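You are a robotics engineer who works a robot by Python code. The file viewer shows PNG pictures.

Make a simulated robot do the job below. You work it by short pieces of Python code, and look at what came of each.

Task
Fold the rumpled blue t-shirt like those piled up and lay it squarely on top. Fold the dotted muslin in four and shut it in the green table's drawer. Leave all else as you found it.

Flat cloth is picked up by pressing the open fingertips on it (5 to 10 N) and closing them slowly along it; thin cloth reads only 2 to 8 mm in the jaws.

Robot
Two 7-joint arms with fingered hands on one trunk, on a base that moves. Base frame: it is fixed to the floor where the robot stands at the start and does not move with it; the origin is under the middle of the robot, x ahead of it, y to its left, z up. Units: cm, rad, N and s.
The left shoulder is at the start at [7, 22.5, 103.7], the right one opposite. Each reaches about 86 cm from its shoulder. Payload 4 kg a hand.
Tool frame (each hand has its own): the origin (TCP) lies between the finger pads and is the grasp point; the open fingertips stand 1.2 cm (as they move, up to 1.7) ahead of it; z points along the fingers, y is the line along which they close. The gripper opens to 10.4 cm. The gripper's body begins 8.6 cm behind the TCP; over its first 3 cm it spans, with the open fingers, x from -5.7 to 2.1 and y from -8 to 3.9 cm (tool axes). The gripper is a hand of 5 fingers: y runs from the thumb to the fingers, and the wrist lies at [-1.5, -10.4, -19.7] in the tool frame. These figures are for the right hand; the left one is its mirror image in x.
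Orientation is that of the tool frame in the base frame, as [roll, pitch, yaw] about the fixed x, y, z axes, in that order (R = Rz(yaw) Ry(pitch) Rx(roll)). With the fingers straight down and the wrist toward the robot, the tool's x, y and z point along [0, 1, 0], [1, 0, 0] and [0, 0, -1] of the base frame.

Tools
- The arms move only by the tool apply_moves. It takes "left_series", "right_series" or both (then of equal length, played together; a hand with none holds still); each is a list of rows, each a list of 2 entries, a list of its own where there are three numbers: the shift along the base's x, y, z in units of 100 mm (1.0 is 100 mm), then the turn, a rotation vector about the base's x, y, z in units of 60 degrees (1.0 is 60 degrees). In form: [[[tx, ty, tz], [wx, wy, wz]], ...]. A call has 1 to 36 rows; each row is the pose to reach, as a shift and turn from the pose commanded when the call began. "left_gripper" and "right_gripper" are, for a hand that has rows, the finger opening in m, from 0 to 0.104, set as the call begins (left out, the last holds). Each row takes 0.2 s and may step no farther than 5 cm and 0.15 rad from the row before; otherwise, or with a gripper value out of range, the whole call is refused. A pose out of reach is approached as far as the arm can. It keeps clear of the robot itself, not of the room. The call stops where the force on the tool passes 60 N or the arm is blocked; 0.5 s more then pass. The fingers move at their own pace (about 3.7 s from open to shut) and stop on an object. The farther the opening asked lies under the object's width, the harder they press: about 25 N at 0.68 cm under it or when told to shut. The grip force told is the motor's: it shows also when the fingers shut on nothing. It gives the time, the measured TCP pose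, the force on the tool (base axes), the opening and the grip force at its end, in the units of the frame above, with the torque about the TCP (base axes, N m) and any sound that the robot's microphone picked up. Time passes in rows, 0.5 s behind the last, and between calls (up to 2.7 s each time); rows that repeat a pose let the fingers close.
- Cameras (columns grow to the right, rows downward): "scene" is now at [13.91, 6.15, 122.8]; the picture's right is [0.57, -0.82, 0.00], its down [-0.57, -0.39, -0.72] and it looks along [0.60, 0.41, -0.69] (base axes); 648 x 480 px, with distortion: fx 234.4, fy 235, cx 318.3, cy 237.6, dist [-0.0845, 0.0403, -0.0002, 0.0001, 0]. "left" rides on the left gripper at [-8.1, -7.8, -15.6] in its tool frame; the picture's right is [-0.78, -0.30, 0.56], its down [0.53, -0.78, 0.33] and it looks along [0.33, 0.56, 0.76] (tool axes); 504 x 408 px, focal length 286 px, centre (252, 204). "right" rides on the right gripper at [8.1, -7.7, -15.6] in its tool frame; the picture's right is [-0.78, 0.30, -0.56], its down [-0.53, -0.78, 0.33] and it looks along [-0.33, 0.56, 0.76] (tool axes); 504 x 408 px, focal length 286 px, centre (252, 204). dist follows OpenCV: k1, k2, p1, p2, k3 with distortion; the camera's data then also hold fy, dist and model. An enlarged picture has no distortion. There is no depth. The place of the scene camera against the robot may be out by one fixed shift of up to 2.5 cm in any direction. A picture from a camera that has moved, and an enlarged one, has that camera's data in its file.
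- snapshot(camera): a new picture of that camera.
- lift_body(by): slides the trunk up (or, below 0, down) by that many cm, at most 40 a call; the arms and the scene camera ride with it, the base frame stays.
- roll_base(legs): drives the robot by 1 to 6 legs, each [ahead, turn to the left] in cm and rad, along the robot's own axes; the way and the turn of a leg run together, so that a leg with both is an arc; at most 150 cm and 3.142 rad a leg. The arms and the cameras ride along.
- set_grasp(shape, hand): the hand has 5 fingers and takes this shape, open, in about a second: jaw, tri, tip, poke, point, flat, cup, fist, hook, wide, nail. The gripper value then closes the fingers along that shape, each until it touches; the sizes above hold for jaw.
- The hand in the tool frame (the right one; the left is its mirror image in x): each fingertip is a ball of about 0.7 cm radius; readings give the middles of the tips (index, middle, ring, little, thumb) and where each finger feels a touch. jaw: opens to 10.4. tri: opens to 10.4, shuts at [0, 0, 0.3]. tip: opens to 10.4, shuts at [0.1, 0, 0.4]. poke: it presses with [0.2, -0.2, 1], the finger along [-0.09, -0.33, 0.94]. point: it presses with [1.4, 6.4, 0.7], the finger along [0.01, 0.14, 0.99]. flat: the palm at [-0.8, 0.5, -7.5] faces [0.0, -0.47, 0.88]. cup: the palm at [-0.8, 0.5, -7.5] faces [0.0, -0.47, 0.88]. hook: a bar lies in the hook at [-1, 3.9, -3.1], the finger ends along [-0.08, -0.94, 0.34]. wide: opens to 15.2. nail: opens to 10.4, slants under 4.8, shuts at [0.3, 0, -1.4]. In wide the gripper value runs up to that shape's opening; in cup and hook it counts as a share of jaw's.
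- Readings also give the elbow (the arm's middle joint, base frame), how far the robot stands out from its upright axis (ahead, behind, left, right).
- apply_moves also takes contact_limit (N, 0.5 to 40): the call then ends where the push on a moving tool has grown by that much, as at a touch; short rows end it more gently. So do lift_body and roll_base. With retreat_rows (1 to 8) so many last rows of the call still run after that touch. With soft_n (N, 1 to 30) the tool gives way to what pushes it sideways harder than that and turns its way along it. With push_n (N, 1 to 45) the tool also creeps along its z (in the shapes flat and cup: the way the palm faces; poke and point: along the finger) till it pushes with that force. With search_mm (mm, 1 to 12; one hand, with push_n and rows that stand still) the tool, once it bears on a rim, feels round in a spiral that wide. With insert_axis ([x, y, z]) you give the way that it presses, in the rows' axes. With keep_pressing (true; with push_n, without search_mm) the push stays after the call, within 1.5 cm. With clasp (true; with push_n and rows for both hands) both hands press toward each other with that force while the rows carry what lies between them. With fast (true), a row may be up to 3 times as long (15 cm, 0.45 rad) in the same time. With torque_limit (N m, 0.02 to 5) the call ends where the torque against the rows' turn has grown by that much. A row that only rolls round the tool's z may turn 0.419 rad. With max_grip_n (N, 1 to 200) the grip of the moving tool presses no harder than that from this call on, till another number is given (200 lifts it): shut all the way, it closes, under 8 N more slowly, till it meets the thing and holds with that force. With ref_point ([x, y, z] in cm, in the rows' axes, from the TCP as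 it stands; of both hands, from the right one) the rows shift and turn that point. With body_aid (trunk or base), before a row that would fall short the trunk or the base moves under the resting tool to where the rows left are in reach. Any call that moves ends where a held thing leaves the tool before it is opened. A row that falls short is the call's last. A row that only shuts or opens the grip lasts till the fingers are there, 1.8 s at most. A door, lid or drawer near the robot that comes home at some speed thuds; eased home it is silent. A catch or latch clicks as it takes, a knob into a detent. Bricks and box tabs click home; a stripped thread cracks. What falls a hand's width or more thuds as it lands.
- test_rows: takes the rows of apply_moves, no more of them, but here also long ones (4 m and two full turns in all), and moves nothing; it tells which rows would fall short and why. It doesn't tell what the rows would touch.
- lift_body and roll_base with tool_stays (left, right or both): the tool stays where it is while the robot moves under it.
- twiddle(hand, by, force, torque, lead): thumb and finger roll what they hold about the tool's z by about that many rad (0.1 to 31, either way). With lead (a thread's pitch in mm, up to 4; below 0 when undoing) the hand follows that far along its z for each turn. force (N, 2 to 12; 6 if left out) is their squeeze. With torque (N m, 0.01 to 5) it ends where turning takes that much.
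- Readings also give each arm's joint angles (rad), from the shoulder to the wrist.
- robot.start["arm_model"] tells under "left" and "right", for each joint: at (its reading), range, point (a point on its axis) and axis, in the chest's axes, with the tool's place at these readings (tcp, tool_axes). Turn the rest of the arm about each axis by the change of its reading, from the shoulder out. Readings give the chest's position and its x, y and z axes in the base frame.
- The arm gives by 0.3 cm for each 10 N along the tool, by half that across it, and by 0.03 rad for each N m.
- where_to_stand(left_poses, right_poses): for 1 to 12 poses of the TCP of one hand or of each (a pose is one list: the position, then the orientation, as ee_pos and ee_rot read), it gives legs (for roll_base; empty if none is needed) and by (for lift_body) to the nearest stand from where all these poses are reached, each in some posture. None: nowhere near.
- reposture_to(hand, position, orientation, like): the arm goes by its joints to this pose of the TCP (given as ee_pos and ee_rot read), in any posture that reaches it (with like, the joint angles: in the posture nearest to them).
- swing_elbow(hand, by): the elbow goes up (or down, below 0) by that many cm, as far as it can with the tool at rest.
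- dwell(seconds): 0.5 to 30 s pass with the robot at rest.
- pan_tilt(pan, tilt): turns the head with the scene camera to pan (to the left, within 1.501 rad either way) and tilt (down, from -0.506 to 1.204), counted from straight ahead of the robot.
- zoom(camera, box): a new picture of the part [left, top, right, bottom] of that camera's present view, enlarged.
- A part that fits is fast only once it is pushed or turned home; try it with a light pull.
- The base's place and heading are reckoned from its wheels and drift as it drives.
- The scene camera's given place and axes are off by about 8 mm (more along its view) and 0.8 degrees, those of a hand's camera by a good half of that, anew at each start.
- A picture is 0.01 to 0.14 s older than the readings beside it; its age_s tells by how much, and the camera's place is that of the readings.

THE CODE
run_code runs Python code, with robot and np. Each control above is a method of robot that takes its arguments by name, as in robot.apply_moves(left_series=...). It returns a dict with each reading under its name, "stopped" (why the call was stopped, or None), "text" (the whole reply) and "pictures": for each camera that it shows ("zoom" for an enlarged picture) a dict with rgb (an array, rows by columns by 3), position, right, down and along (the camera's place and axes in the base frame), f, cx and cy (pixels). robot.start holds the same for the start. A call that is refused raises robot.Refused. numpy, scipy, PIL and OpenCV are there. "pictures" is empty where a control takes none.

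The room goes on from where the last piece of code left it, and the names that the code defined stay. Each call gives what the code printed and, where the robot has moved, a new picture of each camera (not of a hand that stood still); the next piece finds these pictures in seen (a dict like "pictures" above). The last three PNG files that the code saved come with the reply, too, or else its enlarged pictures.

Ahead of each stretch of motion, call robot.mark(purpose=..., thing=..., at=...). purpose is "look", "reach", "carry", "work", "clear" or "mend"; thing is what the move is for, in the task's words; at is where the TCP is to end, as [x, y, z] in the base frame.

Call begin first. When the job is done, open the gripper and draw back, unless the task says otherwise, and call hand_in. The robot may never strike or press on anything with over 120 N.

Request:
begin()

```text
The code runs in /workdir/runs/start0.
time_s: 0.0
left_ee_pos: [37.96, 38.65, 95.35]
left_ee_rot: [-3.14, -0.002, 1.571]
left_ft_force: [0.0, 0.0, 0.0]
left_torque: [0.0, 0.0, 0.0]
left_width: 10.35
left_grasp_force: 0.1
left_shape: jaw
left_fingertips: [[-0.6, 5.77, 0.25], [1.07, 5.87, 0.42], [2.8, 5.97, -0.02], [4.33, 5.69, -1.94], [-0.01, -5.87, 0.22]]
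left_joint angles: [-0.204, 1.33, 0.822, 2.318, 1.426, -1.648, 0.56]
left_elbow: [7.0, 54.9, 97.1]
right_ee_pos: [43.58, 6.27, 96.09]
right_ee_rot: [-3.14, -0.002, 1.571]
right_ft_force: [0.0, 0.0, 0.0]
right_torque: [0.0, 0.0, 0.0]
right_width: 10.37
right_grasp_force: 0.1
right_shape: jaw
right_fingertips: [[0.56, 5.82, 0.32], [-1.08, 5.89, 0.43], [-2.77, 5.89, 0.02], [-4.37, 5.67, -1.89], [0.04, -5.93, 0.13]]
right_joint angles: [1.993, 0.169, -1.559, 1.934, -1.784, 1.623, -1.382]
right_elbow: [37.01, -26.1, 117.2]
trunk travel left (down, up): [-53.2, 40.8]
robot x, y, heading: [0.05, -0.06, 0.0]
stands out: [51.0, 27.0, 62.0, 32.0]
chest position: [0.01, 0.02, 103.66]
chest axes: [[1.0, 0.0, -0.0001], [0.0, 1.0, -0.0002], [0.0001, 0.0002, 1.0]]
head pan, tilt: [0.602, 0.763]
at 0 s; pictures: scene, right, left
```

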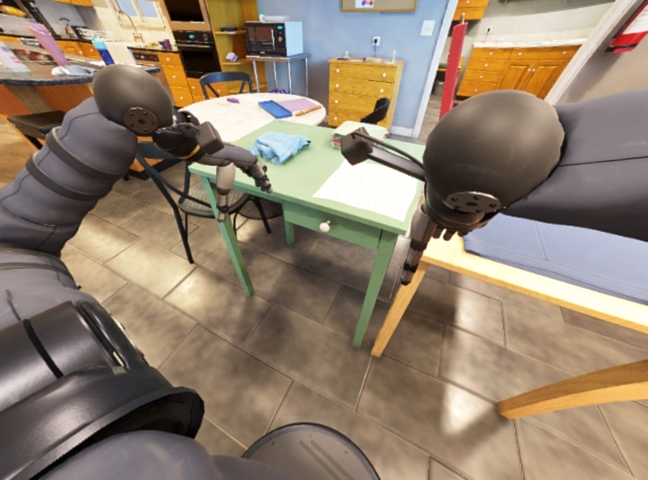

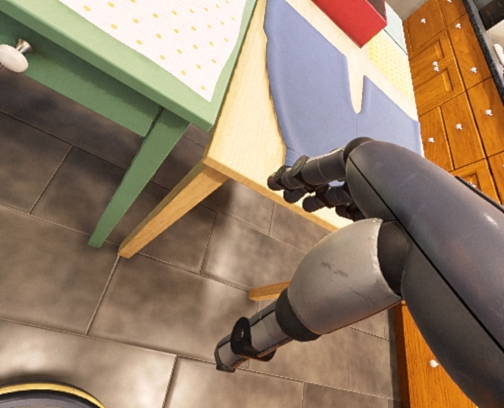

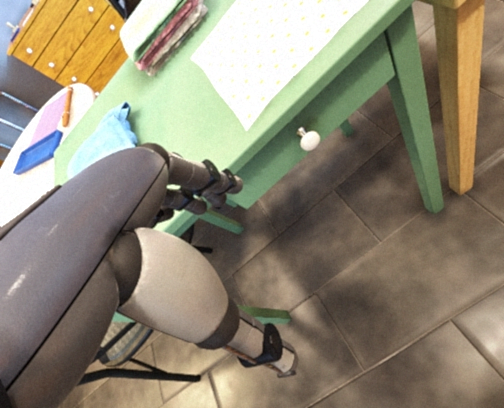

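```python
print(robot.start.keys())
for k,v in robot.start['pictures'].items():
    print(k, {a:(b if a!='rgb' else b.shape) for a,b in v.items()})
print(robot.start['arm_model'])
print([m for m in dir(robot) if not m.startswith('_')])
z=robot.zoom(camera='scene', box=[180,90,440,280])
z1=robot.zoom(camera='scene', box=[235,100,400,200])
print({a:(b if a!='rgb' else b.shape) for a,b in z['pictures']['zoom'].items()})
print(z['text'])
```

```text
dict_keys(['stopped', 'text', 'time_s', 'left_ee_pos', 'left_ee_rot', 'left_ft_force', 'left_torque', 'left_width', 'left_grasp_force', 'left_shape', 'left_fingertips', 'left_joint angles', 'left_elbow', 'right_ee_pos', 'right_ee_rot', 'right_ft_force', 'right_torque', 'right_width', 'right_grasp_force', 'right_shape', 'right_fingertips', 'right_joint angles', 'right_elbow', 'trunk travel left (down, up)', 'robot x, y, heading', 'stands out', 'chest position', 'chest axes', 'head pan, tilt', 'pictures', 'arm_model'])
scene {'position': array([ 13.91,   6.15, 122.8 ]), 'right': array([ 5.668e-01, -8.238e-01,  1.000e-04]), 'down': array([-0.5692, -0.3917, -0.7229]), 'along': array([ 0.5956,  0.4097, -0.6909]), 'f': 234.4, 'cx': 318.3, 'cy': 237.6, 'fy': 235.0, 'dist': array([-0.0845,  0.0403, -0.0002,  0.0001,  0.    ]), 'model': 'radial', 'age_s': 0.091, 'rgb': (480, 648, 3)}
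right {'position': array([ 35.85,  14.34, 111.67]), 'right': array([ 0.2975, -0.7782,  0.553 ]), 'down': array([-0.7772, -0.5339, -0.3331]), 'along': array([ 0.5545, -0.3307, -0.7636]), 'f': 286.5, 'cx': 252.0, 'cy': 204.0, 'age_s': 0.097, 'rgb': (408, 504, 3)}
left {'position': array([ 30.21,  30.49, 110.94]), 'right': array([-0.2961, -0.7745, -0.559 ]), 'down': array([-0.7776,  0.5353, -0.3298]), 'along': array([ 0.5547,  0.337 , -0.7608]), 'f': 286.5, 'cx': 252.0, 'cy': 204.0, 'age_s': 0.081, 'rgb': (408, 504, 3)}
{'left': {'at': [-0.20508, 1.32924, 0.82292, 2.31727, 1.42541, -1.64846, 0.56043], 'range': [[-1.15192, 2.96706], [-0.40143, 2.56563], [-2.56563, 2.56563], [0.03491, 2.51327], [-2.86234, 2.86234], [-2.00713, 2.00713], [-3.00197, 3.00197]], 'point': [[6.99, 15.48, 0.01], [6.99, 22.48, 0.01], [6.5, 32.09, -2.31], [7.0, 54.87, -6.6], [14.26, 51.27, -0.54], [27.5, 40.08, 11.46], [30.81, 40.09, 7.06]], 'axis': [[0.0, -1.0, -0.0002], [0.9791, 0.0, -0.2034], [0.0487, -0.971, 0.2341], [0.5834, -0.1626, -0.7957], [-0.6282, 0.5307, -0.569], [-0.4248, -0.8466, -0.3206], [-0.6012, -0.001, 0.7991]], 'slides': [False, False, False, False, False, False, False], 'tcp': [37.93, 38.61, -8.28], 'tool_axes': [[0.0001, 1.0, 0.0013], [1.0, -0.0001, -0.0008], [-0.0008, 0.0013, -1.0]]}, 'right': {'at': [1.99352, 0.16912, -1.5591, 1.93417, -1.78442, 1.62246, -1.38213], 'range': [[-1.15192, 2.96706], [-0.40143, 2.56563], [-2.56563, 2.56563], [0.03491, 2.51327], [-2.86234, 2.86234], [-2.00713, 2.00713], [-3.00197, 3.00197]], 'point': [[6.99, -15.52, 0.0], [6.99, -22.52, 0.0], [15.88, -24.19, 4.01], [36.95, -26.11, 13.51], [36.94, -15.99, 13.64], [33.14, 4.69, 12.18], [36.44, 4.7, 7.79]], 'axis': [[0.0, -1.0, -0.0002], [0.4104, 0.0002, -0.9119], [0.8989, -0.1685, 0.4045], [-0.4122, -0.0116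, 0.911], [-0.1804, 0.9812, -0.0691], [-0.7854, -0.186, -0.5904], [0.6007, 0.0014, -0.7995]], 'slides': [False, False, False, False, False, False, False], 'tcp': [43.56, 6.23, -7.55], 'tool_axes': [[0.0005, 1.0, 0.0022], [1.0, -0.0005, -0.0014], [-0.0014, 0.0022, -1.0]]}}
['Refused', 'start']
{'position': array([ 13.91,   6.15, 122.8 ]), 'right': array([ 5.668e-01, -8.238e-01,  1.000e-04]), 'down': array([-0.5692, -0.3917, -0.7229]), 'along': array([ 0.5956,  0.4097, -0.6909]), 'f': 560.4, 'cx': 345.0, 'cy': 372.2, 'age_s': 0.091, 'rgb': (481, 648, 3)}
2.39 times; it has an f, cx and cy of its own
at 0 s; pictures: 002_zoom.png, 003_zoom.png
```

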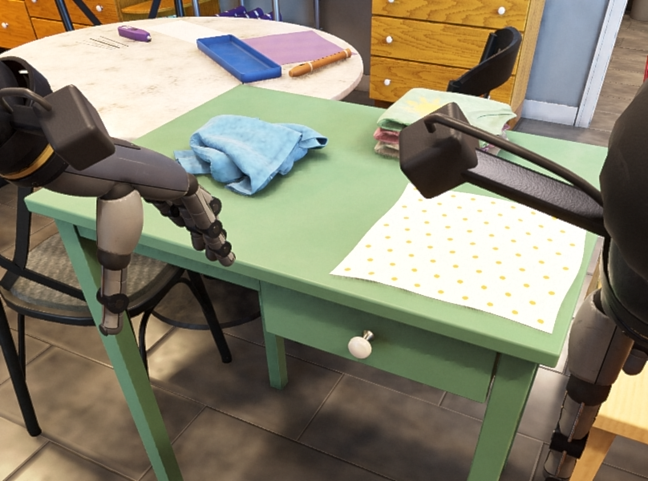

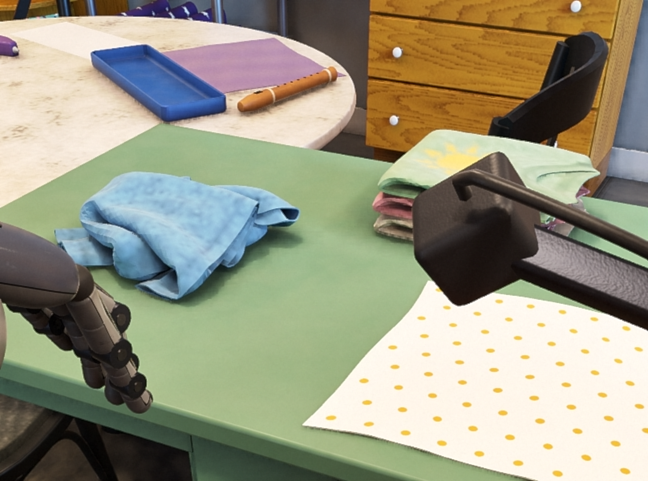

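```python
import cv2, os
from PIL import Image, ImageDraw
from scipy.spatial.transform import Rotation as Rot
np.set_printoptions(precision=2, suppress=True, linewidth=160)
def ray(p,u,v):
    fx=p['f']; fy=p.get('fy',fx)
    if p.get('dist') is not None:
        K=np.array([[fx,0,p['cx']],[0,fy,p['cy']],[0,0,1]])
        x,y=cv2.undistortPointsIter(np.array([[[u,v]]],float),K,np.array(p['dist'],float),None,None,(3,50,1e-9))[0,0]
    else:
        x=(u-p['cx'])/fx; y=(v-p['cy'])/fy
    d=np.array(p['along'])+x*np.array(p['right'])+y*np.array(p['down'])
    return np.array(p['position'],float), d/np.linalg.norm(d)
def onz(p,u,v,z):
    o,d=ray(p,u,v); return o+d*(z-o[2])/d[2]
def proj(p,P):
    P=np.atleast_2d(np.array(P,float))-p['position']
    x=P@p['right']; y=P@p['down']; zz=P@p['along']
    x=x/zz; y=y/zz
    if p.get('dist') is not None:
        k1,k2,p1,p2,k3=p['dist']; r2=x*x+y*y
        s=1+k1*r2+k2*r2**2+k3*r2**3
        x,y=x*s+2*p1*x*y+p2*(r2+2*x*x), y*s+p1*(r2+2*y*y)+2*p2*x*y
    return np.stack([p['cx']+p['f']*x, p['cy']+p.get('fy',p['f'])*y],-1)
def tri(*obs):
    A=np.zeros((3,3)); b=np.zeros(3); rs=[]
    for p,u,v in obs:
        o,d=ray(p,u,v); M=np.eye(3)-np.outer(d,d); A+=M; b+=M@o; rs.append((o,M))
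    X=np.linalg.solve(A,b)
    return X,[round(float(np.linalg.norm(M@(X-o))),2) for o,M in rs]
def up(p,name,s=2,box=None):
    im=Image.fromarray(np.asarray(p['rgb']).astype(np.uint8))
    if box: im=im.crop(box)
    im=im.resize((int(im.width*s),int(im.height*s)),Image.LANCZOS); im.save(name)
S0=robot.start['pictures']
Z0=z['pictures']['zoom']; Z1=z1['pictures']['zoom']
up(S0['left'],'l.png'); up(S0['right'],'r.png'); up(S0['scene'],'s.png')
```

```text
at 0 s; pictures: l.png, r.png, s.png
```

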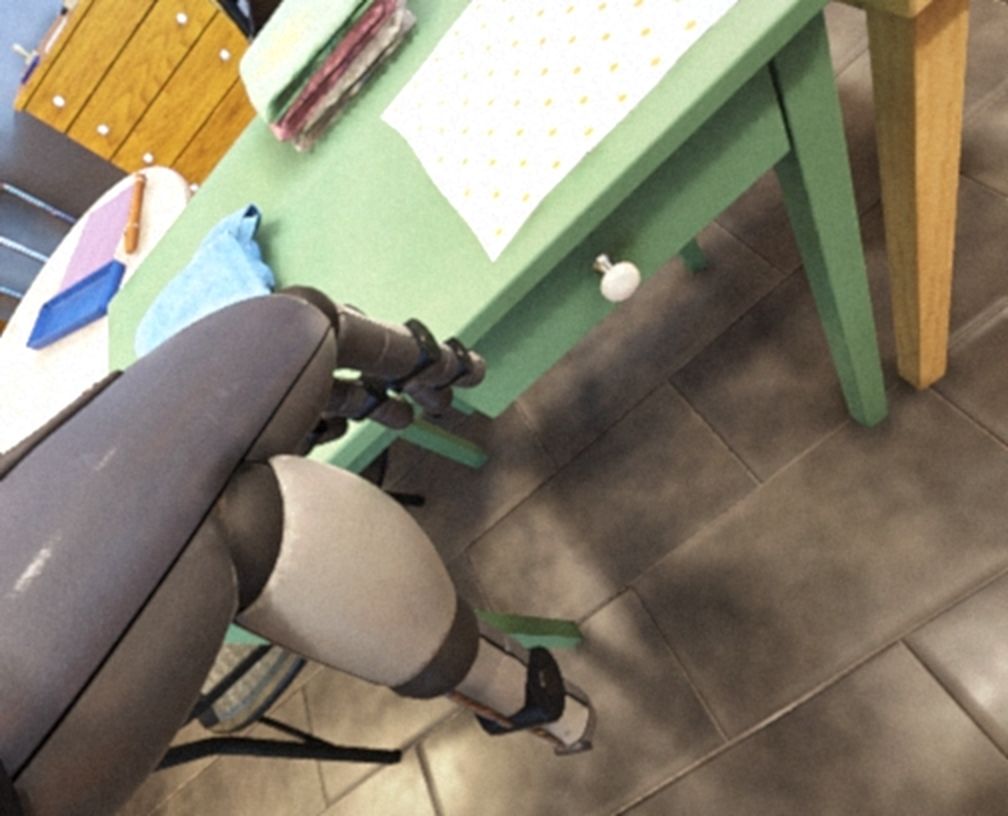

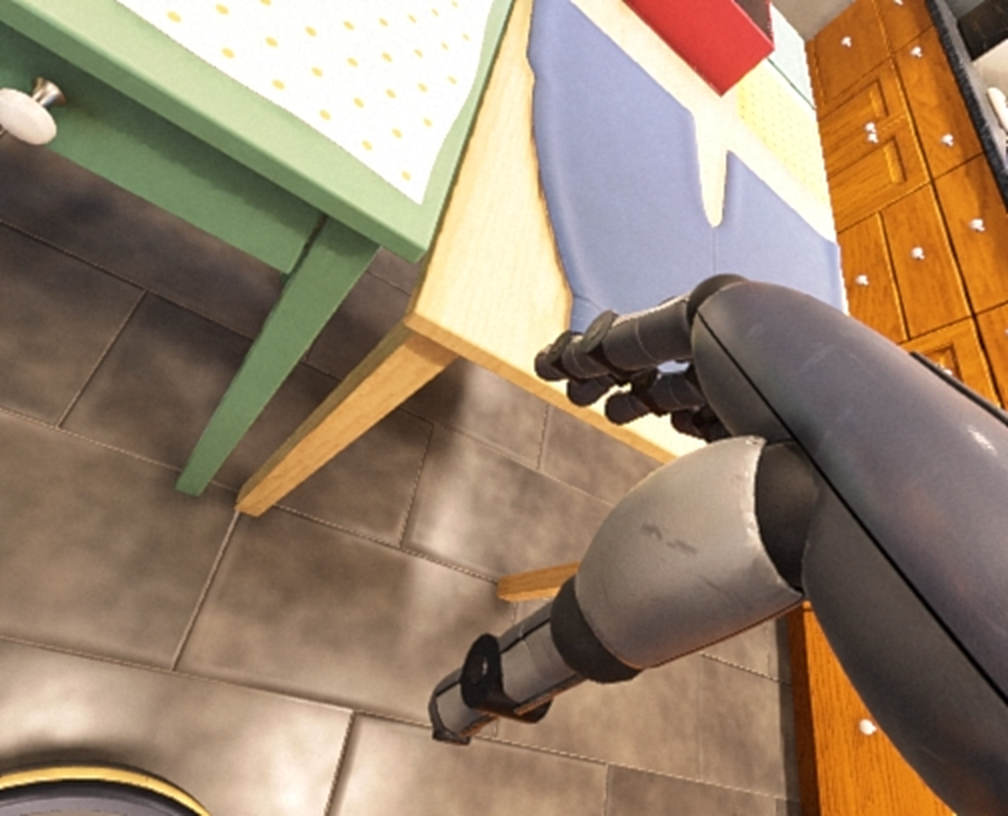

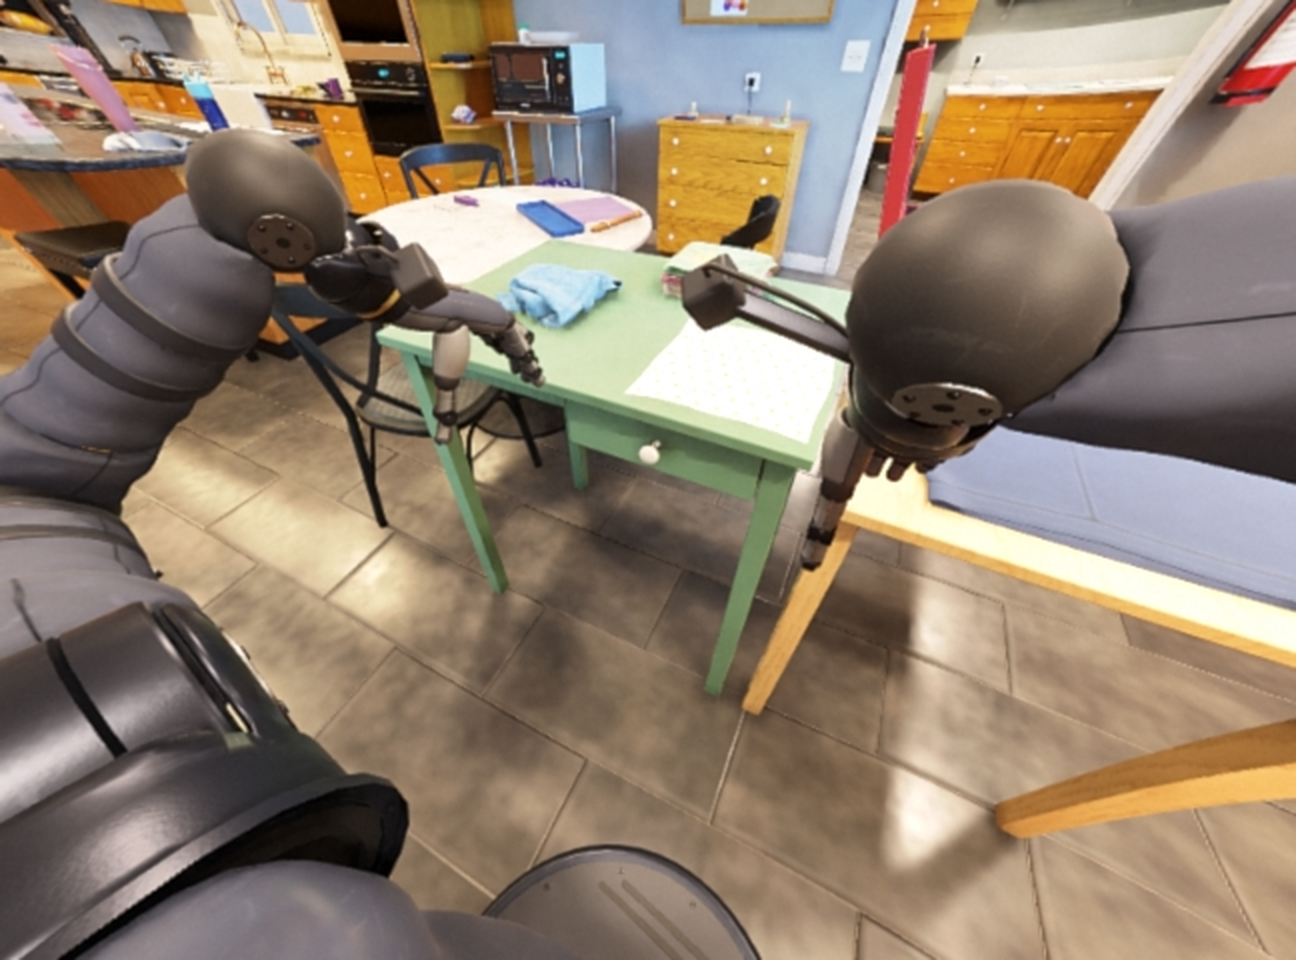

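```python
L,R,S=S0['left'],S0['right'],S0['scene']
print('knob',tri((L,621/2,282/2),(R,22/2,116/2),(Z0,360,347)))
print('knob LR',tri((L,621/2,282/2),(R,22/2,116/2)))
print('mus NL',tri((L,493/2,262/2),(Z0,331,273)))
print('mus NR',tri((R,421/2,204/2),(Z0,552,333)))
print('mus FL',tri((L,382/2,118/2),(Z1,430,281)))
print('tab NR',tri((R,425/2,250/2),(Z0,558,355)))
print('leg foot',tri((R,190/2,493/2),(S,714/2,695/2),(L,870/2,425/2)))
print('wood foot',tri((R,250/2,515/2),(S,752/2,714/2),(L,922/2,389/2)))
print('wood corner',tri((R,410/2,314/2),(S,845/2,510/2)))
for zt in (74,76,78):
    print(zt)
    for n,(u,v) in dict(NL=(25,198),FL=(243,85),NR=(558,355),Far=(606,147),shirt=(250,165),mNL=(331,273),mNR=(552,333),mFR=(586,222),pile=(376,153)).items():
        print(n,onz(Z0,u,v,zt))
```

```text
knob (array([57.35, 33.19, 78.34]), [0.22, 0.5, 0.55])
knob LR (array([57.74, 33.07, 78.11]), [0.26, 0.26])
mus NL (array([57.97, 38.39, 86.51]), [0.05, 0.05])
mus NR (array([63.27, 13.61, 85.89]), [0.48, 0.48])
mus FL (array([83.81, 42.75, 85.96]), [0.17, 0.17])
tab NR (array([60.74, 11.98, 85.51]), [0.48, 0.48])
leg foot (array([64.07, 16.21, -1.22]), [0.34, 0.08, 0.26])
wood foot (array([66.15,  5.72, -3.79]), [0.71, 0.28, 0.45])
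wood corner (array([68.43,  7.59, 71.62]), [1.13, 1.13])
74
NL [ 60.89 111.01  74.  ]
FL [133.33 121.95  74.  ]
NR [74.37 14.08 74.  ]
Far [146.57  28.51  74.  ]
shirt [95.69 86.11 74.  ]
mNL [73.05 49.46 74.  ]
mNR [78.29 16.27 74.  ]
mFR [111.28  21.9   74.  ]
pile [115.5   68.01  74.  ]
76
NL [ 58.97 106.71  76.  ]
FL [128.43 117.2   76.  ]
NR [71.9  13.75 76.  ]
Far [141.13  27.59  76.  ]
shirt [92.34 82.84 76.  ]
mNL [70.62 47.69 76.  ]
mNR [75.66 15.86 76.  ]
mFR [107.29  21.25  76.  ]
pile [111.33  65.47  76.  ]
78
NL [ 57.04 102.42  78.  ]
FL [123.54 112.46  78.  ]
NR [69.42 13.43 78.  ]
Far [135.69  26.68  78.  ]
shirt [88.99 79.56 78.  ]
mNL [68.2  45.91 78.  ]
mNR [73.02 15.44 78.  ]
mFR [103.3   20.61  78.  ]
pile [107.17  62.94  78.  ]
at 0 s; pictures: none, as the robot has not moved
```

```python
zt=86
for n,(u,v) in dict(NL=(25,198),FL=(243,85),NR=(558,355),Far=(606,147),shirt=(250,165),mNL=(331,273),mNR=(552,333),mFR=(586,222),pile=(376,153)).items():
    print(n,onz(Z0,u,v,zt))
def topview(p,x0,x1,y0,y1,zt,res=10,name=None,grid=5):
    xs=np.arange(x1,x0,-1/res); ys=np.arange(y1,y0,-1/res)
    X,Y=np.meshgrid(xs,ys,indexing='ij')
    uv=proj(p,np.stack([X.ravel(),Y.ravel(),np.full(X.size,zt)],-1)).reshape(X.shape+(2,)).astype(np.float32)
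    im=cv2.remap(np.asarray(p['rgb']).astype(np.uint8),uv[...,0],uv[...,1],cv2.INTER_CUBIC)
    return im
a=robot.zoom(camera='scene', box=[310,105,410,175])
b=robot.zoom(camera='left', box=[100,0,230,100])
c=robot.zoom(camera='scene', box=[235,115,325,180])
```

```text
NL [49.34 85.23 86.  ]
FL [103.96  93.47  86.  ]
NR [59.51 12.13 86.  ]
Far [113.95  23.01  86.  ]
shirt [75.58 66.45 86.  ]
mNL [58.51 38.81 86.  ]
mNR [62.46 13.78 86.  ]
mFR [87.34 18.02 86.  ]
pile [90.52 52.8  86.  ]
at 0 s; pictures: 004_zoom.png, 005_zoom.png, 006_zoom.png
```

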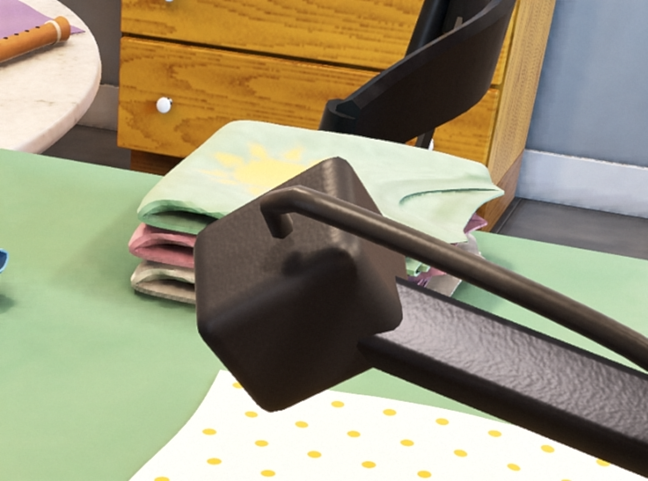

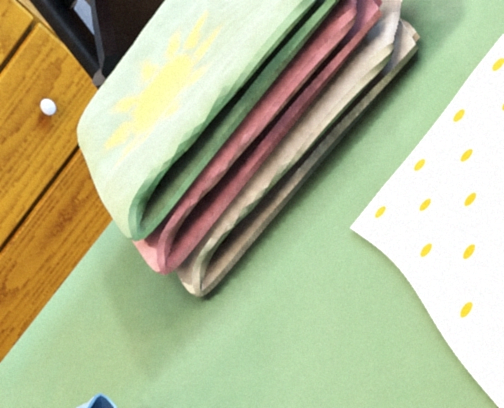

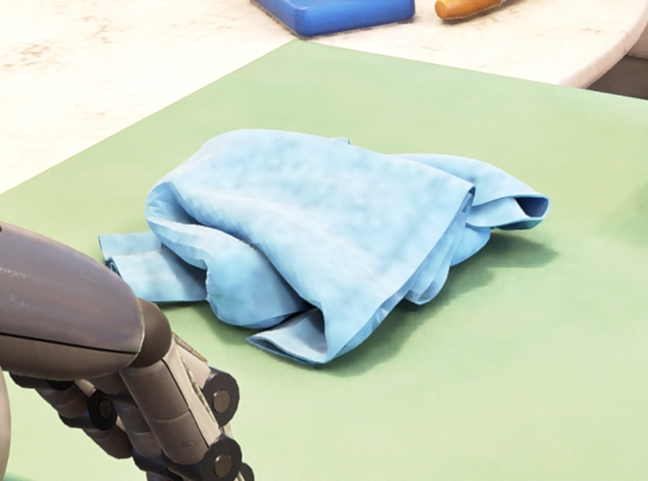

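```python
robot.mark(purpose='reach',thing='blue t-shirt',at=[38,38.6,122])
r=robot.lift_body(by=27)
print(r['text'])
```

```text
time_s: 3.9
left_ee_pos: [38.0, 38.7, 122.28]
left_ee_rot: [-3.14, 0.0, 1.571]
left_ft_force: [0.4, -0.4, -0.7]
left_torque: [0.01, 0.19, -0.2]
left_width: 10.35
left_grasp_force: 0.1
left_shape: jaw
left_fingertips: [[-0.6, 5.77, 0.25], [1.07, 5.87, 0.42], [2.8, 5.97, -0.02], [4.33, 5.69, -1.94], [-0.01, -5.87, 0.22]]
left_joint angles: [-0.208, 1.326, 0.822, 2.318, 1.421, -1.648, 0.559]
left_elbow: [7.0, 54.9, 124.0]
right_ee_pos: [43.63, 6.3, 122.95]
right_ee_rot: [-3.14, -0.002, 1.571]
right_ft_force: [2.2, 0.7, -0.2]
right_torque: [-0.13, 0.47, -0.23]
right_width: 10.37
right_grasp_force: 0.2
right_shape: jaw
right_fingertips: [[0.56, 5.82, 0.32], [-1.08, 5.89, 0.43], [-2.77, 5.89, 0.02], [-4.37, 5.67, -1.89], [0.04, -5.93, 0.13]]
right_joint angles: [1.99, 0.168, -1.562, 1.936, -1.789, 1.621, -1.381]
right_elbow: [37.0, -26.1, 144.1]
trunk travel left (down, up): [-80.2, 13.8]
robot x, y, heading: [0.05, -0.06, 0.0]
stands out: [51.0, 27.0, 62.0, 32.0]
chest position: [0.04, 0.04, 130.74]
chest axes: [[1.0, 0.0, -0.0003], [0.0, 1.0, -0.0004], [0.0003, 0.0004, 1.0]]
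head pan, tilt: [0.602, 0.763]
at 4 s; pictures: scene, right, left
```

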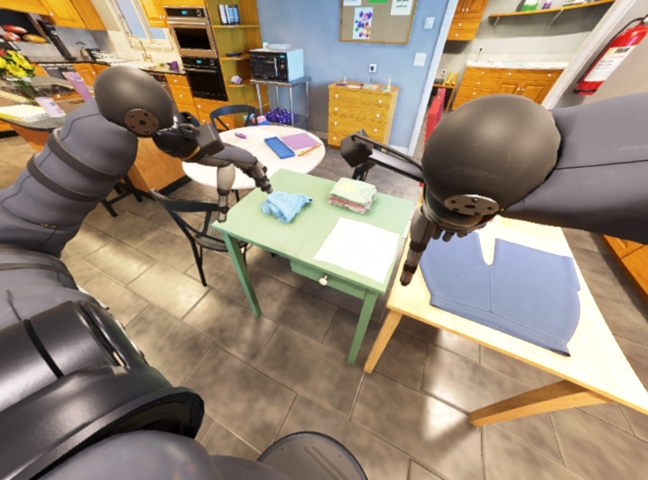

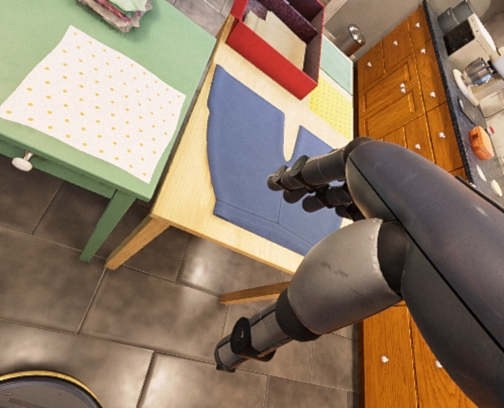

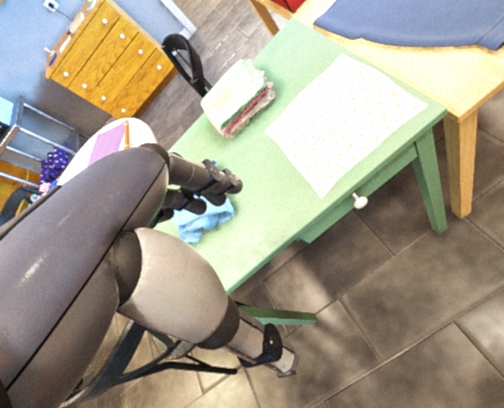

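```python
S1=dict(seen)
Z2=robot.zoom(camera='scene', box=[205,155,425,320])['pictures']['zoom']
Z3=robot.zoom(camera='scene', box=[315,165,390,222])['pictures']['zoom']
Z4=robot.zoom(camera='scene', box=[248,178,323,235])['pictures']['zoom']
```

```text
at 4 s; pictures: 009_zoom.png, 010_zoom.png, 011_zoom.png
```

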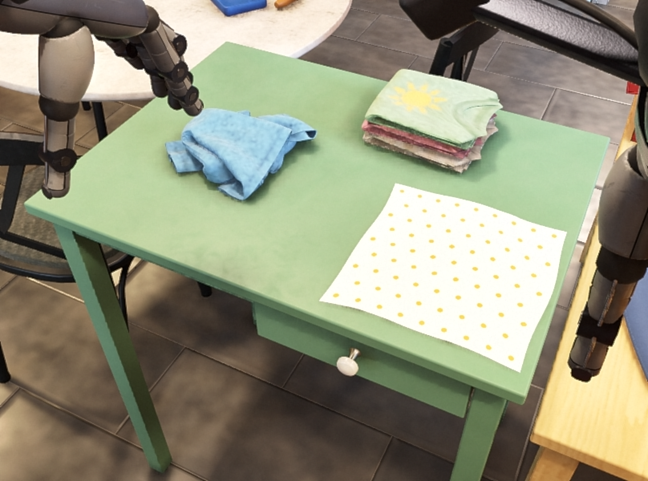

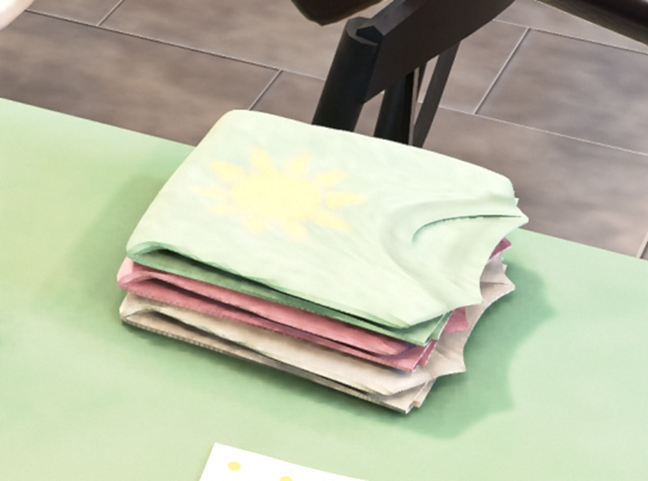

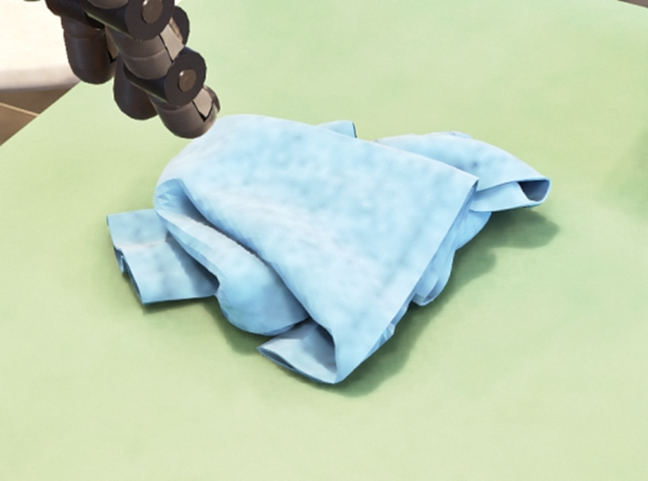

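```python
for n,(a,b) in dict(NL=((25,198),(25,205)),FL=((243,85),(226,42)),NR=((558,355),(525,395)),FR=((606,147),(610,138)),mNL=((331,273),(320,301)),mNR=((552,333),(520,373))).items():
    print(n,tri((Z0,*a),(Z2,*b)), onz(Z2,*b,86))
print('mFL',onz(Z2,396,184,86),'mFR',onz(Z2,567,232,86))
print(tri((S1['right'],149,183),(S1['left'],428,103)),tri((S1['right'],70,25),(S1['left'],265,130)),tri((S1['right'],185,95),(S1['left'],341,54)))
print('wood legs',onz(S1['scene'],472,421,0),onz(S1['scene'],368,372,0))
print('chair',onz(S1['scene'],205,286,0))
print('green legs',onz(S1['scene'],258,317,0),onz(S1['scene'],352,363,0))
```

```text
NL (array([49.78, 86.18, 85.55]), [0.01, 0.01]) [49.54 85.62 86.  ]
FL (array([105.52,  95.4 ,  85.29]), [0.3, 0.3]) [104.31  94.64  86.  ]
NR (array([62.07, 12.51, 83.93]), [0.04, 0.04]) [60.55 12.35 86.  ]
FR (array([114.36,  21.68,  86.1 ]), [1.39, 1.39]) [115.02  20.38  86.  ]
mNL (array([59.53, 39.62, 85.13]), [0.05, 0.05]) [58.89 39.21 86.  ]
mNR (array([63.77, 14.05, 85.01]), [0.06, 0.06]) [62.99 13.99 86.  ]
mFL [84.6  43.31 86.  ] mFR [88.99 18.06 86.  ]
(array([63.56, 13.69, 87.03]), [0.03, 0.03]) (array([83.84, 42.36, 87.32]), [0.07, 0.07]) (array([89.22, 18.06, 86.19]), [0.01, 0.01])
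wood legs [ 74.68 -49.44   0.  ] [65.54  6.13  0.  ]
chair [ 48.73 136.61   0.  ]
green legs [54.22 84.43  0.  ] [64.71 16.43  0.  ]
at 4 s; pictures: none, as the robot has not moved
```

```python
from scipy.optimize import fsolve
def sim(legs,s=(0.05,-0.06,0)):
    x,y,h=s
    for d,a in legs:
        if abs(a)<1e-6: x+=d*np.cos(h); y+=d*np.sin(h)
        else: x+=d/a*(np.sin(h+a)-np.sin(h)); y-=d/a*(np.cos(h+a)-np.cos(h))
        h+=a
    return np.array([x,y,h])
goal=np.array([24.5,50.5,0.149])
f=lambda q: sim([[8,q[0]],[q[1],0],[8,q[2]]])-goal
q=fsolve(f,[1.2,40,-1.05]); print(q)
robot.mark(purpose='reach',thing='blue t-shirt',at=[56.3,94.4,122])
r=robot.roll_base(legs=[[8,float(q[0])],[float(q[1]),0],[8,float(q[2])]])
print(r['text'])
robot.mark(purpose='look',thing='blue t-shirt',at=r['left_ee_pos'])
r=robot.pan_tilt(pan=0,tilt=1.0)
print(r['text'])
```

```text
[ 1.27 43.09 -1.12]
time_s: 12.7
left_ee_pos: [60.32, 93.43, 122.39]
left_ee_rot: [-3.142, 0.0, 1.674]
left_ft_force: [0.6, -0.3, 0.3]
left_torque: [0.08, 0.05, -0.2]
left_width: 10.35
left_grasp_force: 0.0
left_shape: jaw
left_fingertips: [[-0.6, 5.77, 0.25], [1.07, 5.87, 0.42], [2.8, 5.97, -0.02], [4.33, 5.69, -1.94], [-0.01, -5.87, 0.22]]
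left_joint angles: [-0.204, 1.326, 0.822, 2.316, 1.424, -1.649, 0.559]
left_elbow: [27.9, 106.3, 124.1]
right_ee_pos: [69.27, 61.71, 123.09]
right_ee_rot: [-3.14, -0.002, 1.674]
right_ft_force: [1.3, -0.2, 0.2]
right_torque: [0.21, 0.12, 0.05]
right_width: 10.37
right_grasp_force: 0.1
right_shape: jaw
right_fingertips: [[0.56, 5.82, 0.32], [-1.08, 5.89, 0.43], [-2.77, 5.89, 0.02], [-4.37, 5.67, -1.89], [0.04, -5.93, 0.13]]
right_joint angles: [1.991, 0.171, -1.56, 1.936, -1.787, 1.623, -1.382]
right_elbow: [66.1, 28.8, 144.2]
trunk travel left (down, up): [-80.2, 13.8]
robot x, y, heading: [26.6, 50.88, 0.107]
stands out: [51.0, 27.0, 62.0, 32.0]
chest position: [26.56, 51.02, 130.73]
chest axes: [[0.9946, 0.1034, 0.0004], [-0.1034, 0.9946, -0.0004], [-0.0004, 0.0004, 1.0]]
head pan, tilt: [0.602, 0.763]
time_s: 14.1
left_ee_pos: [60.37, 93.4, 122.37]
left_ee_rot: [-3.14, 0.0, 1.674]
left_ft_force: [0.4, -1.1, 0.4]
left_torque: [0.18, 0.07, -0.05]
left_width: 10.35
left_grasp_force: 0.0
left_shape: jaw
left_fingertips: [[-0.6, 5.77, 0.25], [1.07, 5.87, 0.42], [2.8, 5.97, -0.02], [4.33, 5.69, -1.94], [-0.01, -5.87, 0.22]]
left_joint angles: [-0.204, 1.326, 0.822, 2.316, 1.424, -1.648, 0.559]
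left_elbow: [27.9, 106.3, 124.1]
right_ee_pos: [69.34, 61.69, 123.07]
right_ee_rot: [-3.14, -0.002, 1.674]
right_ft_force: [2.0, 0.4, 0.9]
right_torque: [-0.01, 0.32, 0.01]
right_width: 10.37
right_grasp_force: 0.1
right_shape: jaw
right_fingertips: [[0.56, 5.82, 0.32], [-1.08, 5.89, 0.43], [-2.77, 5.89, 0.02], [-4.37, 5.67, -1.89], [0.04, -5.93, 0.13]]
right_joint angles: [1.991, 0.171, -1.56, 1.936, -1.787, 1.623, -1.382]
right_elbow: [66.1, 28.8, 144.2]
trunk travel left (down, up): [-80.2, 13.8]
robot x, y, heading: [26.59, 50.88, 0.107]
stands out: [51.0, 27.0, 62.0, 32.0]
chest position: [26.62, 51.0, 130.73]
chest axes: [[0.9946, 0.1036, -0.0002], [-0.1036, 0.9946, -0.0002], [0.0002, 0.0002, 1.0]]
head pan, tilt: [0.002, 1.0]
at 14 s; pictures: scene, right, left
```

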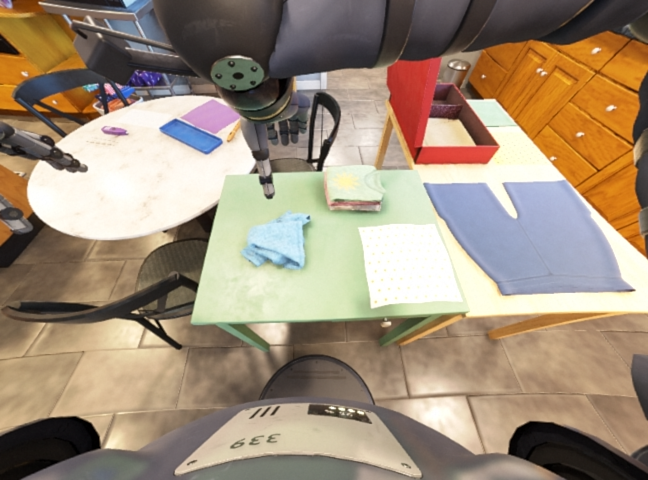

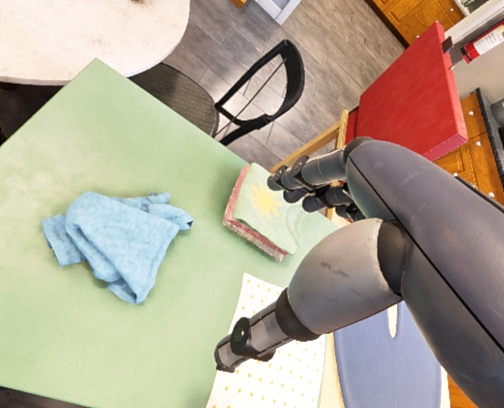

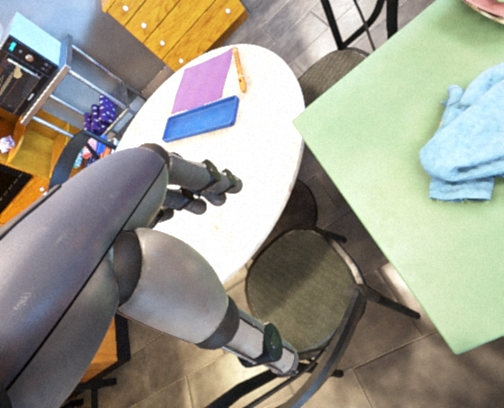

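```python
S2=dict(seen)
def Z(cam,box): return robot.zoom(camera=cam,box=[int(b) for b in box])['pictures']['zoom']
Za=Z('scene',[225,200,330,280])
Zb=Z('right',[30,170,205,315])
Zc=Z('left',[380,50,504,215])
```

```text
at 14 s; pictures: 015_zoom.png, 016_zoom.png, 017_zoom.png
```

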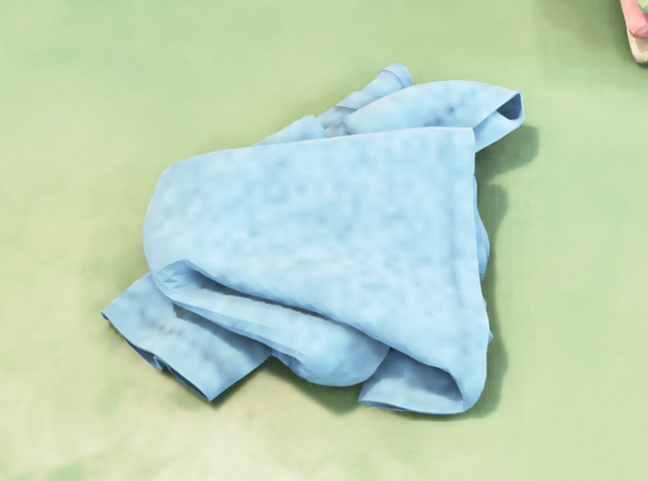

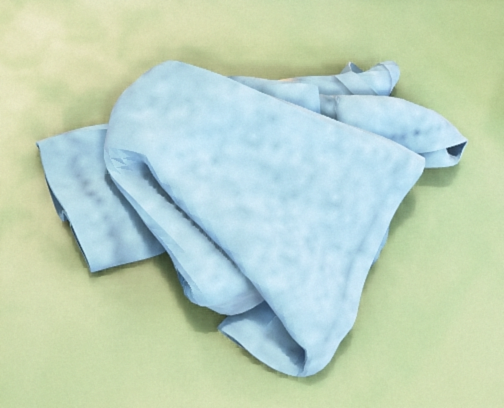

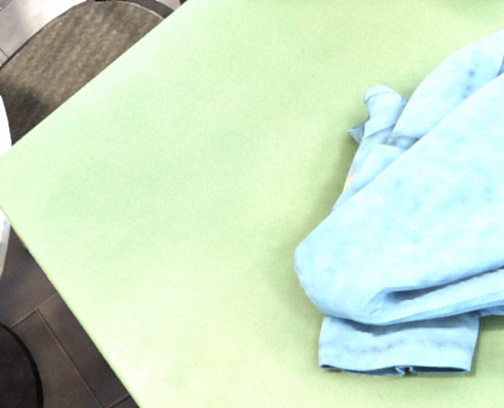

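```python
Zd=Z('scene',[310,155,400,222])
Ze=Z('right',[205,150,325,270])
Zf=Z('scene',[180,140,480,350])
```

```text
at 14 s; pictures: 018_zoom.png, 019_zoom.png, 020_zoom.png
```

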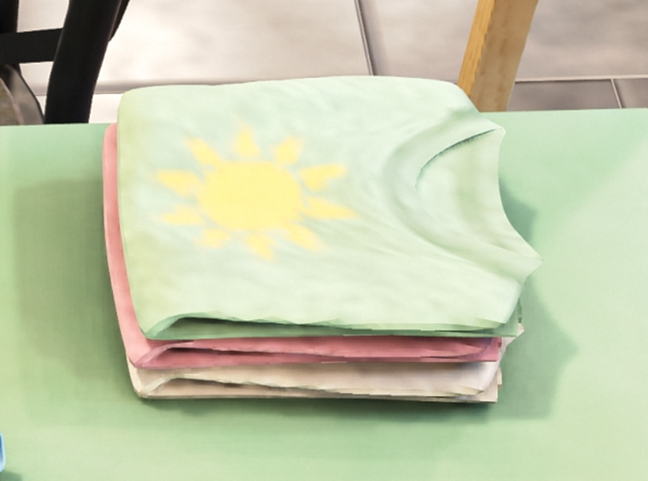

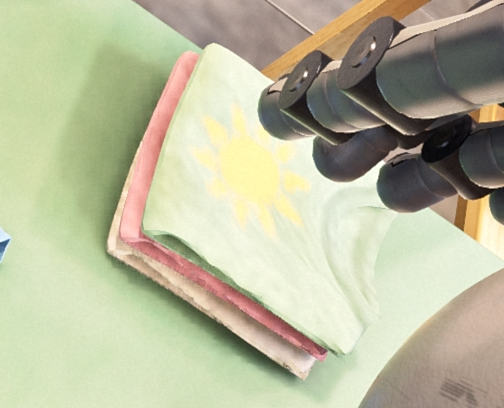

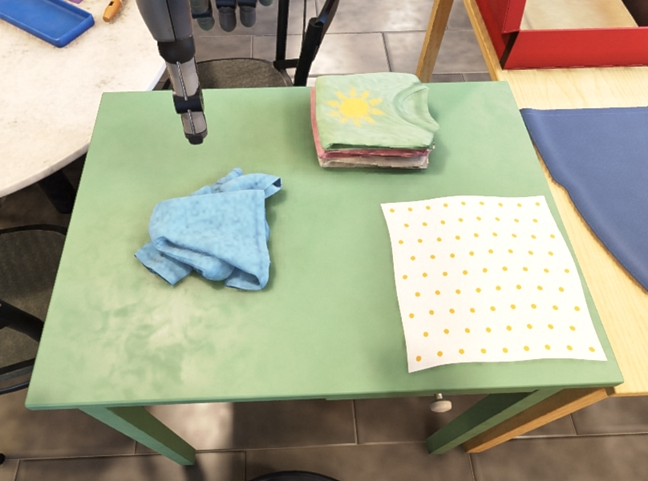

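```python
print('table corners')
for n,uv in dict(NL=(25,404),NR=(623,380),FL=(103,93),FR=(508,82)).items(): print(n,onz(Zf,*uv,86))
print('FL',tri((Zf,103,93),(S2['right'],96,58),(S2['left'],293,122)))
print('FL hands',tri((S2['right'],96,58),(S2['left'],293,122)))
print('NL',tri((Zf,25,404),(S2['left'],455,350)))
print('mFL',tri((Zf,381,204),(S2['right'],244,273)))
print('sleeveA1',tri((Za,102,314),(Zb,37,143),(Zc,319,366)),tri((Zb,37,143),(Zc,319,366)))
print('sleeveA2',tri((Za,211,401),(Zb,91,272),(Zc,471,372)),tri((Zb,91,272),(Zc,471,372)))
print('hem far',tri((Za,473,128),(Zb,425,157)))
print('hem near',tri((Za,465,411),(Zb,305,376)))
print('hem tucked',tri((Za,358,402),(Zb,218,329)))
print('sleeveB',tri((Za,520,92),(Zb,467,141)))
print('collar?',tri((Za,398,65),(Zb,393,62),(Zc,372,88)))
print('fold',tri((Za,186,260),(Zb,133,152),(Zc,385,291)))
print('pile top NL',tri((Zd,147,338),(Ze,142,230)))
print('pile top FL',tri((Zd,122,93),(Ze,211,43)))
print('pile bot NR',tri((Zd,497,402),(Ze,305,380)))
print('pile bot NL',tri((Zd,138,398),(Ze,107,252)))
print('sun',tri((Zd,251,196),(Ze,249,170)))
print('collar near',tri((Zd,542,260),(Ze,380,317)))
print('collar far',tri((Zd,505,129),(Ze,395,212)))
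```

```text
table corners
NL [50.48 86.84 86.  ]
NR [61.05 13.85 86.  ]
FL [104.28  94.82  86.  ]
FR [114.99  21.17  86.  ]
FL (array([104.61,  95.04,  85.69]), [0.01, 0.31, 0.31])
FL hands (array([104.59,  95.03,  85.72]), [0.31, 0.31])
NL (array([50.89, 86.82, 85.76]), [0.41, 0.41])
mFL (array([86.08, 43.92, 84.45]), [0.14, 0.14])
sleeveA1 (array([72.31, 79.39, 86.23]), [0.36, 0.25, 0.21]) (array([72.31, 79.31, 86.83]), [0.11, 0.11])
sleeveA2 (array([68.25, 72.81, 86.05]), [0.37, 0.3, 0.24]) (array([68.27, 72.81, 86.81]), [0.16, 0.16])
hem far (array([84.25, 62.09, 88.14]), [0.24, 0.24])
hem near (array([69.4 , 60.33, 85.17]), [0.47, 0.47])
hem tucked (array([69.4 , 65.89, 84.64]), [0.26, 0.26])
sleeveB (array([87.72, 60.09, 87.05]), [0.18, 0.18])
collar? (array([88.99, 67.2 , 87.26]), [0.35, 0.3, 0.23])
fold (array([73.61, 74.73, 90.1 ]), [0.32, 0.47, 0.3])
pile top NL (array([92.82, 53.72, 88.65]), [0.2, 0.2])
pile top FL (array([107.74,  56.32,  90.12]), [0.04, 0.04])
pile bot NR (array([93.87, 36.51, 84.82]), [0.18, 0.18])
pile bot NL (array([92.2 , 53.94, 84.94]), [0.21, 0.21])
sun (array([101.44,  49.38,  89.73]), [0.06, 0.06])
collar near (array([99.25, 35.14, 89.14]), [0.11, 0.11])
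collar far (array([108.59,  36.53,  88.73]), [0.05, 0.05])
at 14 s; pictures: none, as the robot has not moved
```

```python
from scipy.spatial.transform import Slerp
from scipy.interpolate import PchipInterpolator
TH=0.143; TO=np.array([55.9,50.3,0]); ZT=85.7
RT=Rot.from_euler('z',TH).as_matrix()
def W(u,v,h): return TO+RT@np.array([u,v,0])+np.array([0,0,ZT+h])
def Tb(P): 
    q=RT.T@(np.array(P,float)-TO); q[2]-=ZT; return q
R0=np.array([[0,1,0],[1,0,0],[0,0,-1.]]).T
def ORI(yaw,tilt=0,roll=0):
    # yaw: heading of thumb->fingers in table frame (deg); tilt: fingers point ahead; roll about that heading
    return Rot.from_euler('z',TH+np.radians(yaw))*Rot.from_euler('y',-np.radians(tilt))*Rot.from_euler('x',np.radians(roll))*Rot.from_matrix(R0)
ST={}; CMD={}
def upd(r,sync=True):
    ST.update({k:v for k,v in r.items() if k not in('pictures','text')})
    if sync:
        for h in('left','right'): CMD[h]=(np.array(r[h+'_ee_pos'],float),Rot.from_euler('xyz',r[h+'_ee_rot']))
upd(r)
def show(r):
    s=f"t={r['time_s']} stopped={r['stopped']}"
    for h in('left','right'):
        if h+'_ee_pos' in r:
            s+=f"\n {h}: T{Tb(r[h+'_ee_pos'])} F{r[h+'_ft_force']} w={r[h+'_width']} g={r[h+'_grasp_force']} q={np.array(r[h+'_joint angles'])} elb={Tb(r[h+'_elbow'])}"
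    known=('time_s','left_','right_','trunk travel','robot x','stands out','chest','head pan')
    for l in r['text'].split('\n'):
        if not l.startswith(known): s+='\n  > '+l
    for k in r:
        if 'touch' in k or 'feel' in k: s+=f'\n  {k}: {r[k]}'
    print(s)
def path(h,wps,ts,n,ease=True):
    p0,r0=CMD[h]
    P=np.array([p0]+[w[0] for w in wps]); Rs=Rot.concatenate([r0]+[w[1] for w in wps])
    T=np.array([0]+list(ts),float); T/=T[-1]
    s=np.arange(1,n+1)/n
    if ease: s=0.5*s+0.5*(0.5-0.5*np.cos(np.pi*s))
    s=np.clip(s,0,1)
    pp=PchipInterpolator(T,P)(s); rr=Slerp(T,Rs)(s)
    return pp,rr
def rows_of(h,pp,rr):
    p0,r0=CMD[h]
    return [[[float(x) for x in (p-p0)/10],[float(x) for x in (q*r0.inv()).as_rotvec()/np.radians(60)]] for p,q in zip(pp,rr)]
def plan(left=None,right=None,ts=None,step=3.5,rstep=0.13,n=None,hold=0,ease=True,pre=0):
    hs={h:w for h,w in(('left',left),('right',right)) if w is not None}
    if ts is None:
        m=len(next(iter(hs.values()))); d=np.zeros(m)
        for h,w in hs.items():
            seq=[CMD[h]]+list(w)
            d=np.maximum(d,[max(np.linalg.norm(b[0]-a[0])/step,(b[1]*a[1].inv()).magnitude()/rstep,1e-3) for a,b in zip(seq,seq[1:])])
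        ts=np.cumsum(d)
    k=n or 1
    while True:
        out={}; ok=True
        for h,w in hs.items():
            pp,rr=path(h,w,ts,k,ease)
            P=np.vstack([CMD[h][0],pp]); Q=Rot.concatenate([CMD[h][1],rr])
            if np.linalg.norm(np.diff(P,axis=0),axis=1).max()>(step if n is None else 4.9) or (Q[1:]*Q[:-1].inv()).magnitude().max()>(rstep if n is None else .148): ok=False
            rows=rows_of(h,pp,rr); out[h+'_series']=[[[0,0,0],[0,0,0]]]*pre+rows+[rows[-1]]*hold
        if ok: return out,hs
        k+=1
def test(left=None,right=None,**kw):
    out,hs=plan(left,right,**kw)
    r=robot.test_rows(**out); print(len(next(iter(out.values()))),'rows:',r['text'])
def go(left=None,right=None,lg=None,rg=None,ts=None,step=3.5,rstep=0.13,n=None,hold=0,ease=True,pre=0,quiet=False,**kw):
    out,hs=plan(left,right,ts,step,rstep,n,hold,ease,pre)
    if lg is not None: kw['left_gripper']=lg/100
    if rg is not None: kw['right_gripper']=rg/100
    r=robot.apply_moves(**out,**kw); upd(r,False)
    for h,w in hs.items():
        m=(np.array(r[h+'_ee_pos'],float),Rot.from_euler('xyz',r[h+'_ee_rot']))
        if r['stopped'] or 'push_n' in kw or 'soft_n' in kw or np.linalg.norm(m[0]-w[-1][0])>0.8: CMD[h]=m
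        else: CMD[h]=(np.array(w[-1][0]),w[-1][1])
    if not quiet: show(r)
    return r
def PS(u,v,h,yaw,tilt=0,roll=0): return (W(u,v,h),ORI(yaw,tilt,roll))
def mark(p,t,pose): robot.mark(purpose=p,thing=t,at=[float(x) for x in (pose[0] if isinstance(pose,tuple) else pose)])
def triT(*obs):
    X,e=tri(*obs); return Tb(X),e
def onT(p,u,v,h=0): return Tb(onz(p,u,v,ZT+h))
print(Tb(CMD['left'][0]),Tb(CMD['right'][0]),Tb([26.6,50.9,130]))
print(triT((Za,473,128),(Zb,425,157)),triT((Za,358,402),(Zb,218,329)),onT(Za,358,402,.3),onT(Zb,218,329,.3))
test(left=[PS(15,14,12,-20)],right=[PS(29,0,12,90,20)])
```

```text
[10.57 42.02 36.67] [14.93  9.36 37.37] [-28.92   4.77  44.3 ]
(array([29.74,  7.63,  2.44]), [0.24, 0.24]) (array([15.58, 13.51, -1.06]), [0.26, 0.26]) [14.75 13.51  0.3 ] [15.52 13.4   0.3 ]
17 rows: every row is in reach
left fingertips at the last pose, as now bent (base frame): [[74.3, 64.5, 97.4], [74.7, 66.1, 97.3], [75.2, 67.8, 97.7], [75.2, 69.3, 99.6], [63.0, 67.5, 97.5]]
right fingertips at the last pose, as now bent (base frame): [[83.2, 59.8, 99.4], [84.9, 60.2, 99.3], [86.6, 60.3, 99.7], [88.2, 59.7, 101.4], [85.4, 49.0, 95.5]]
at 14 s; pictures: scene
```

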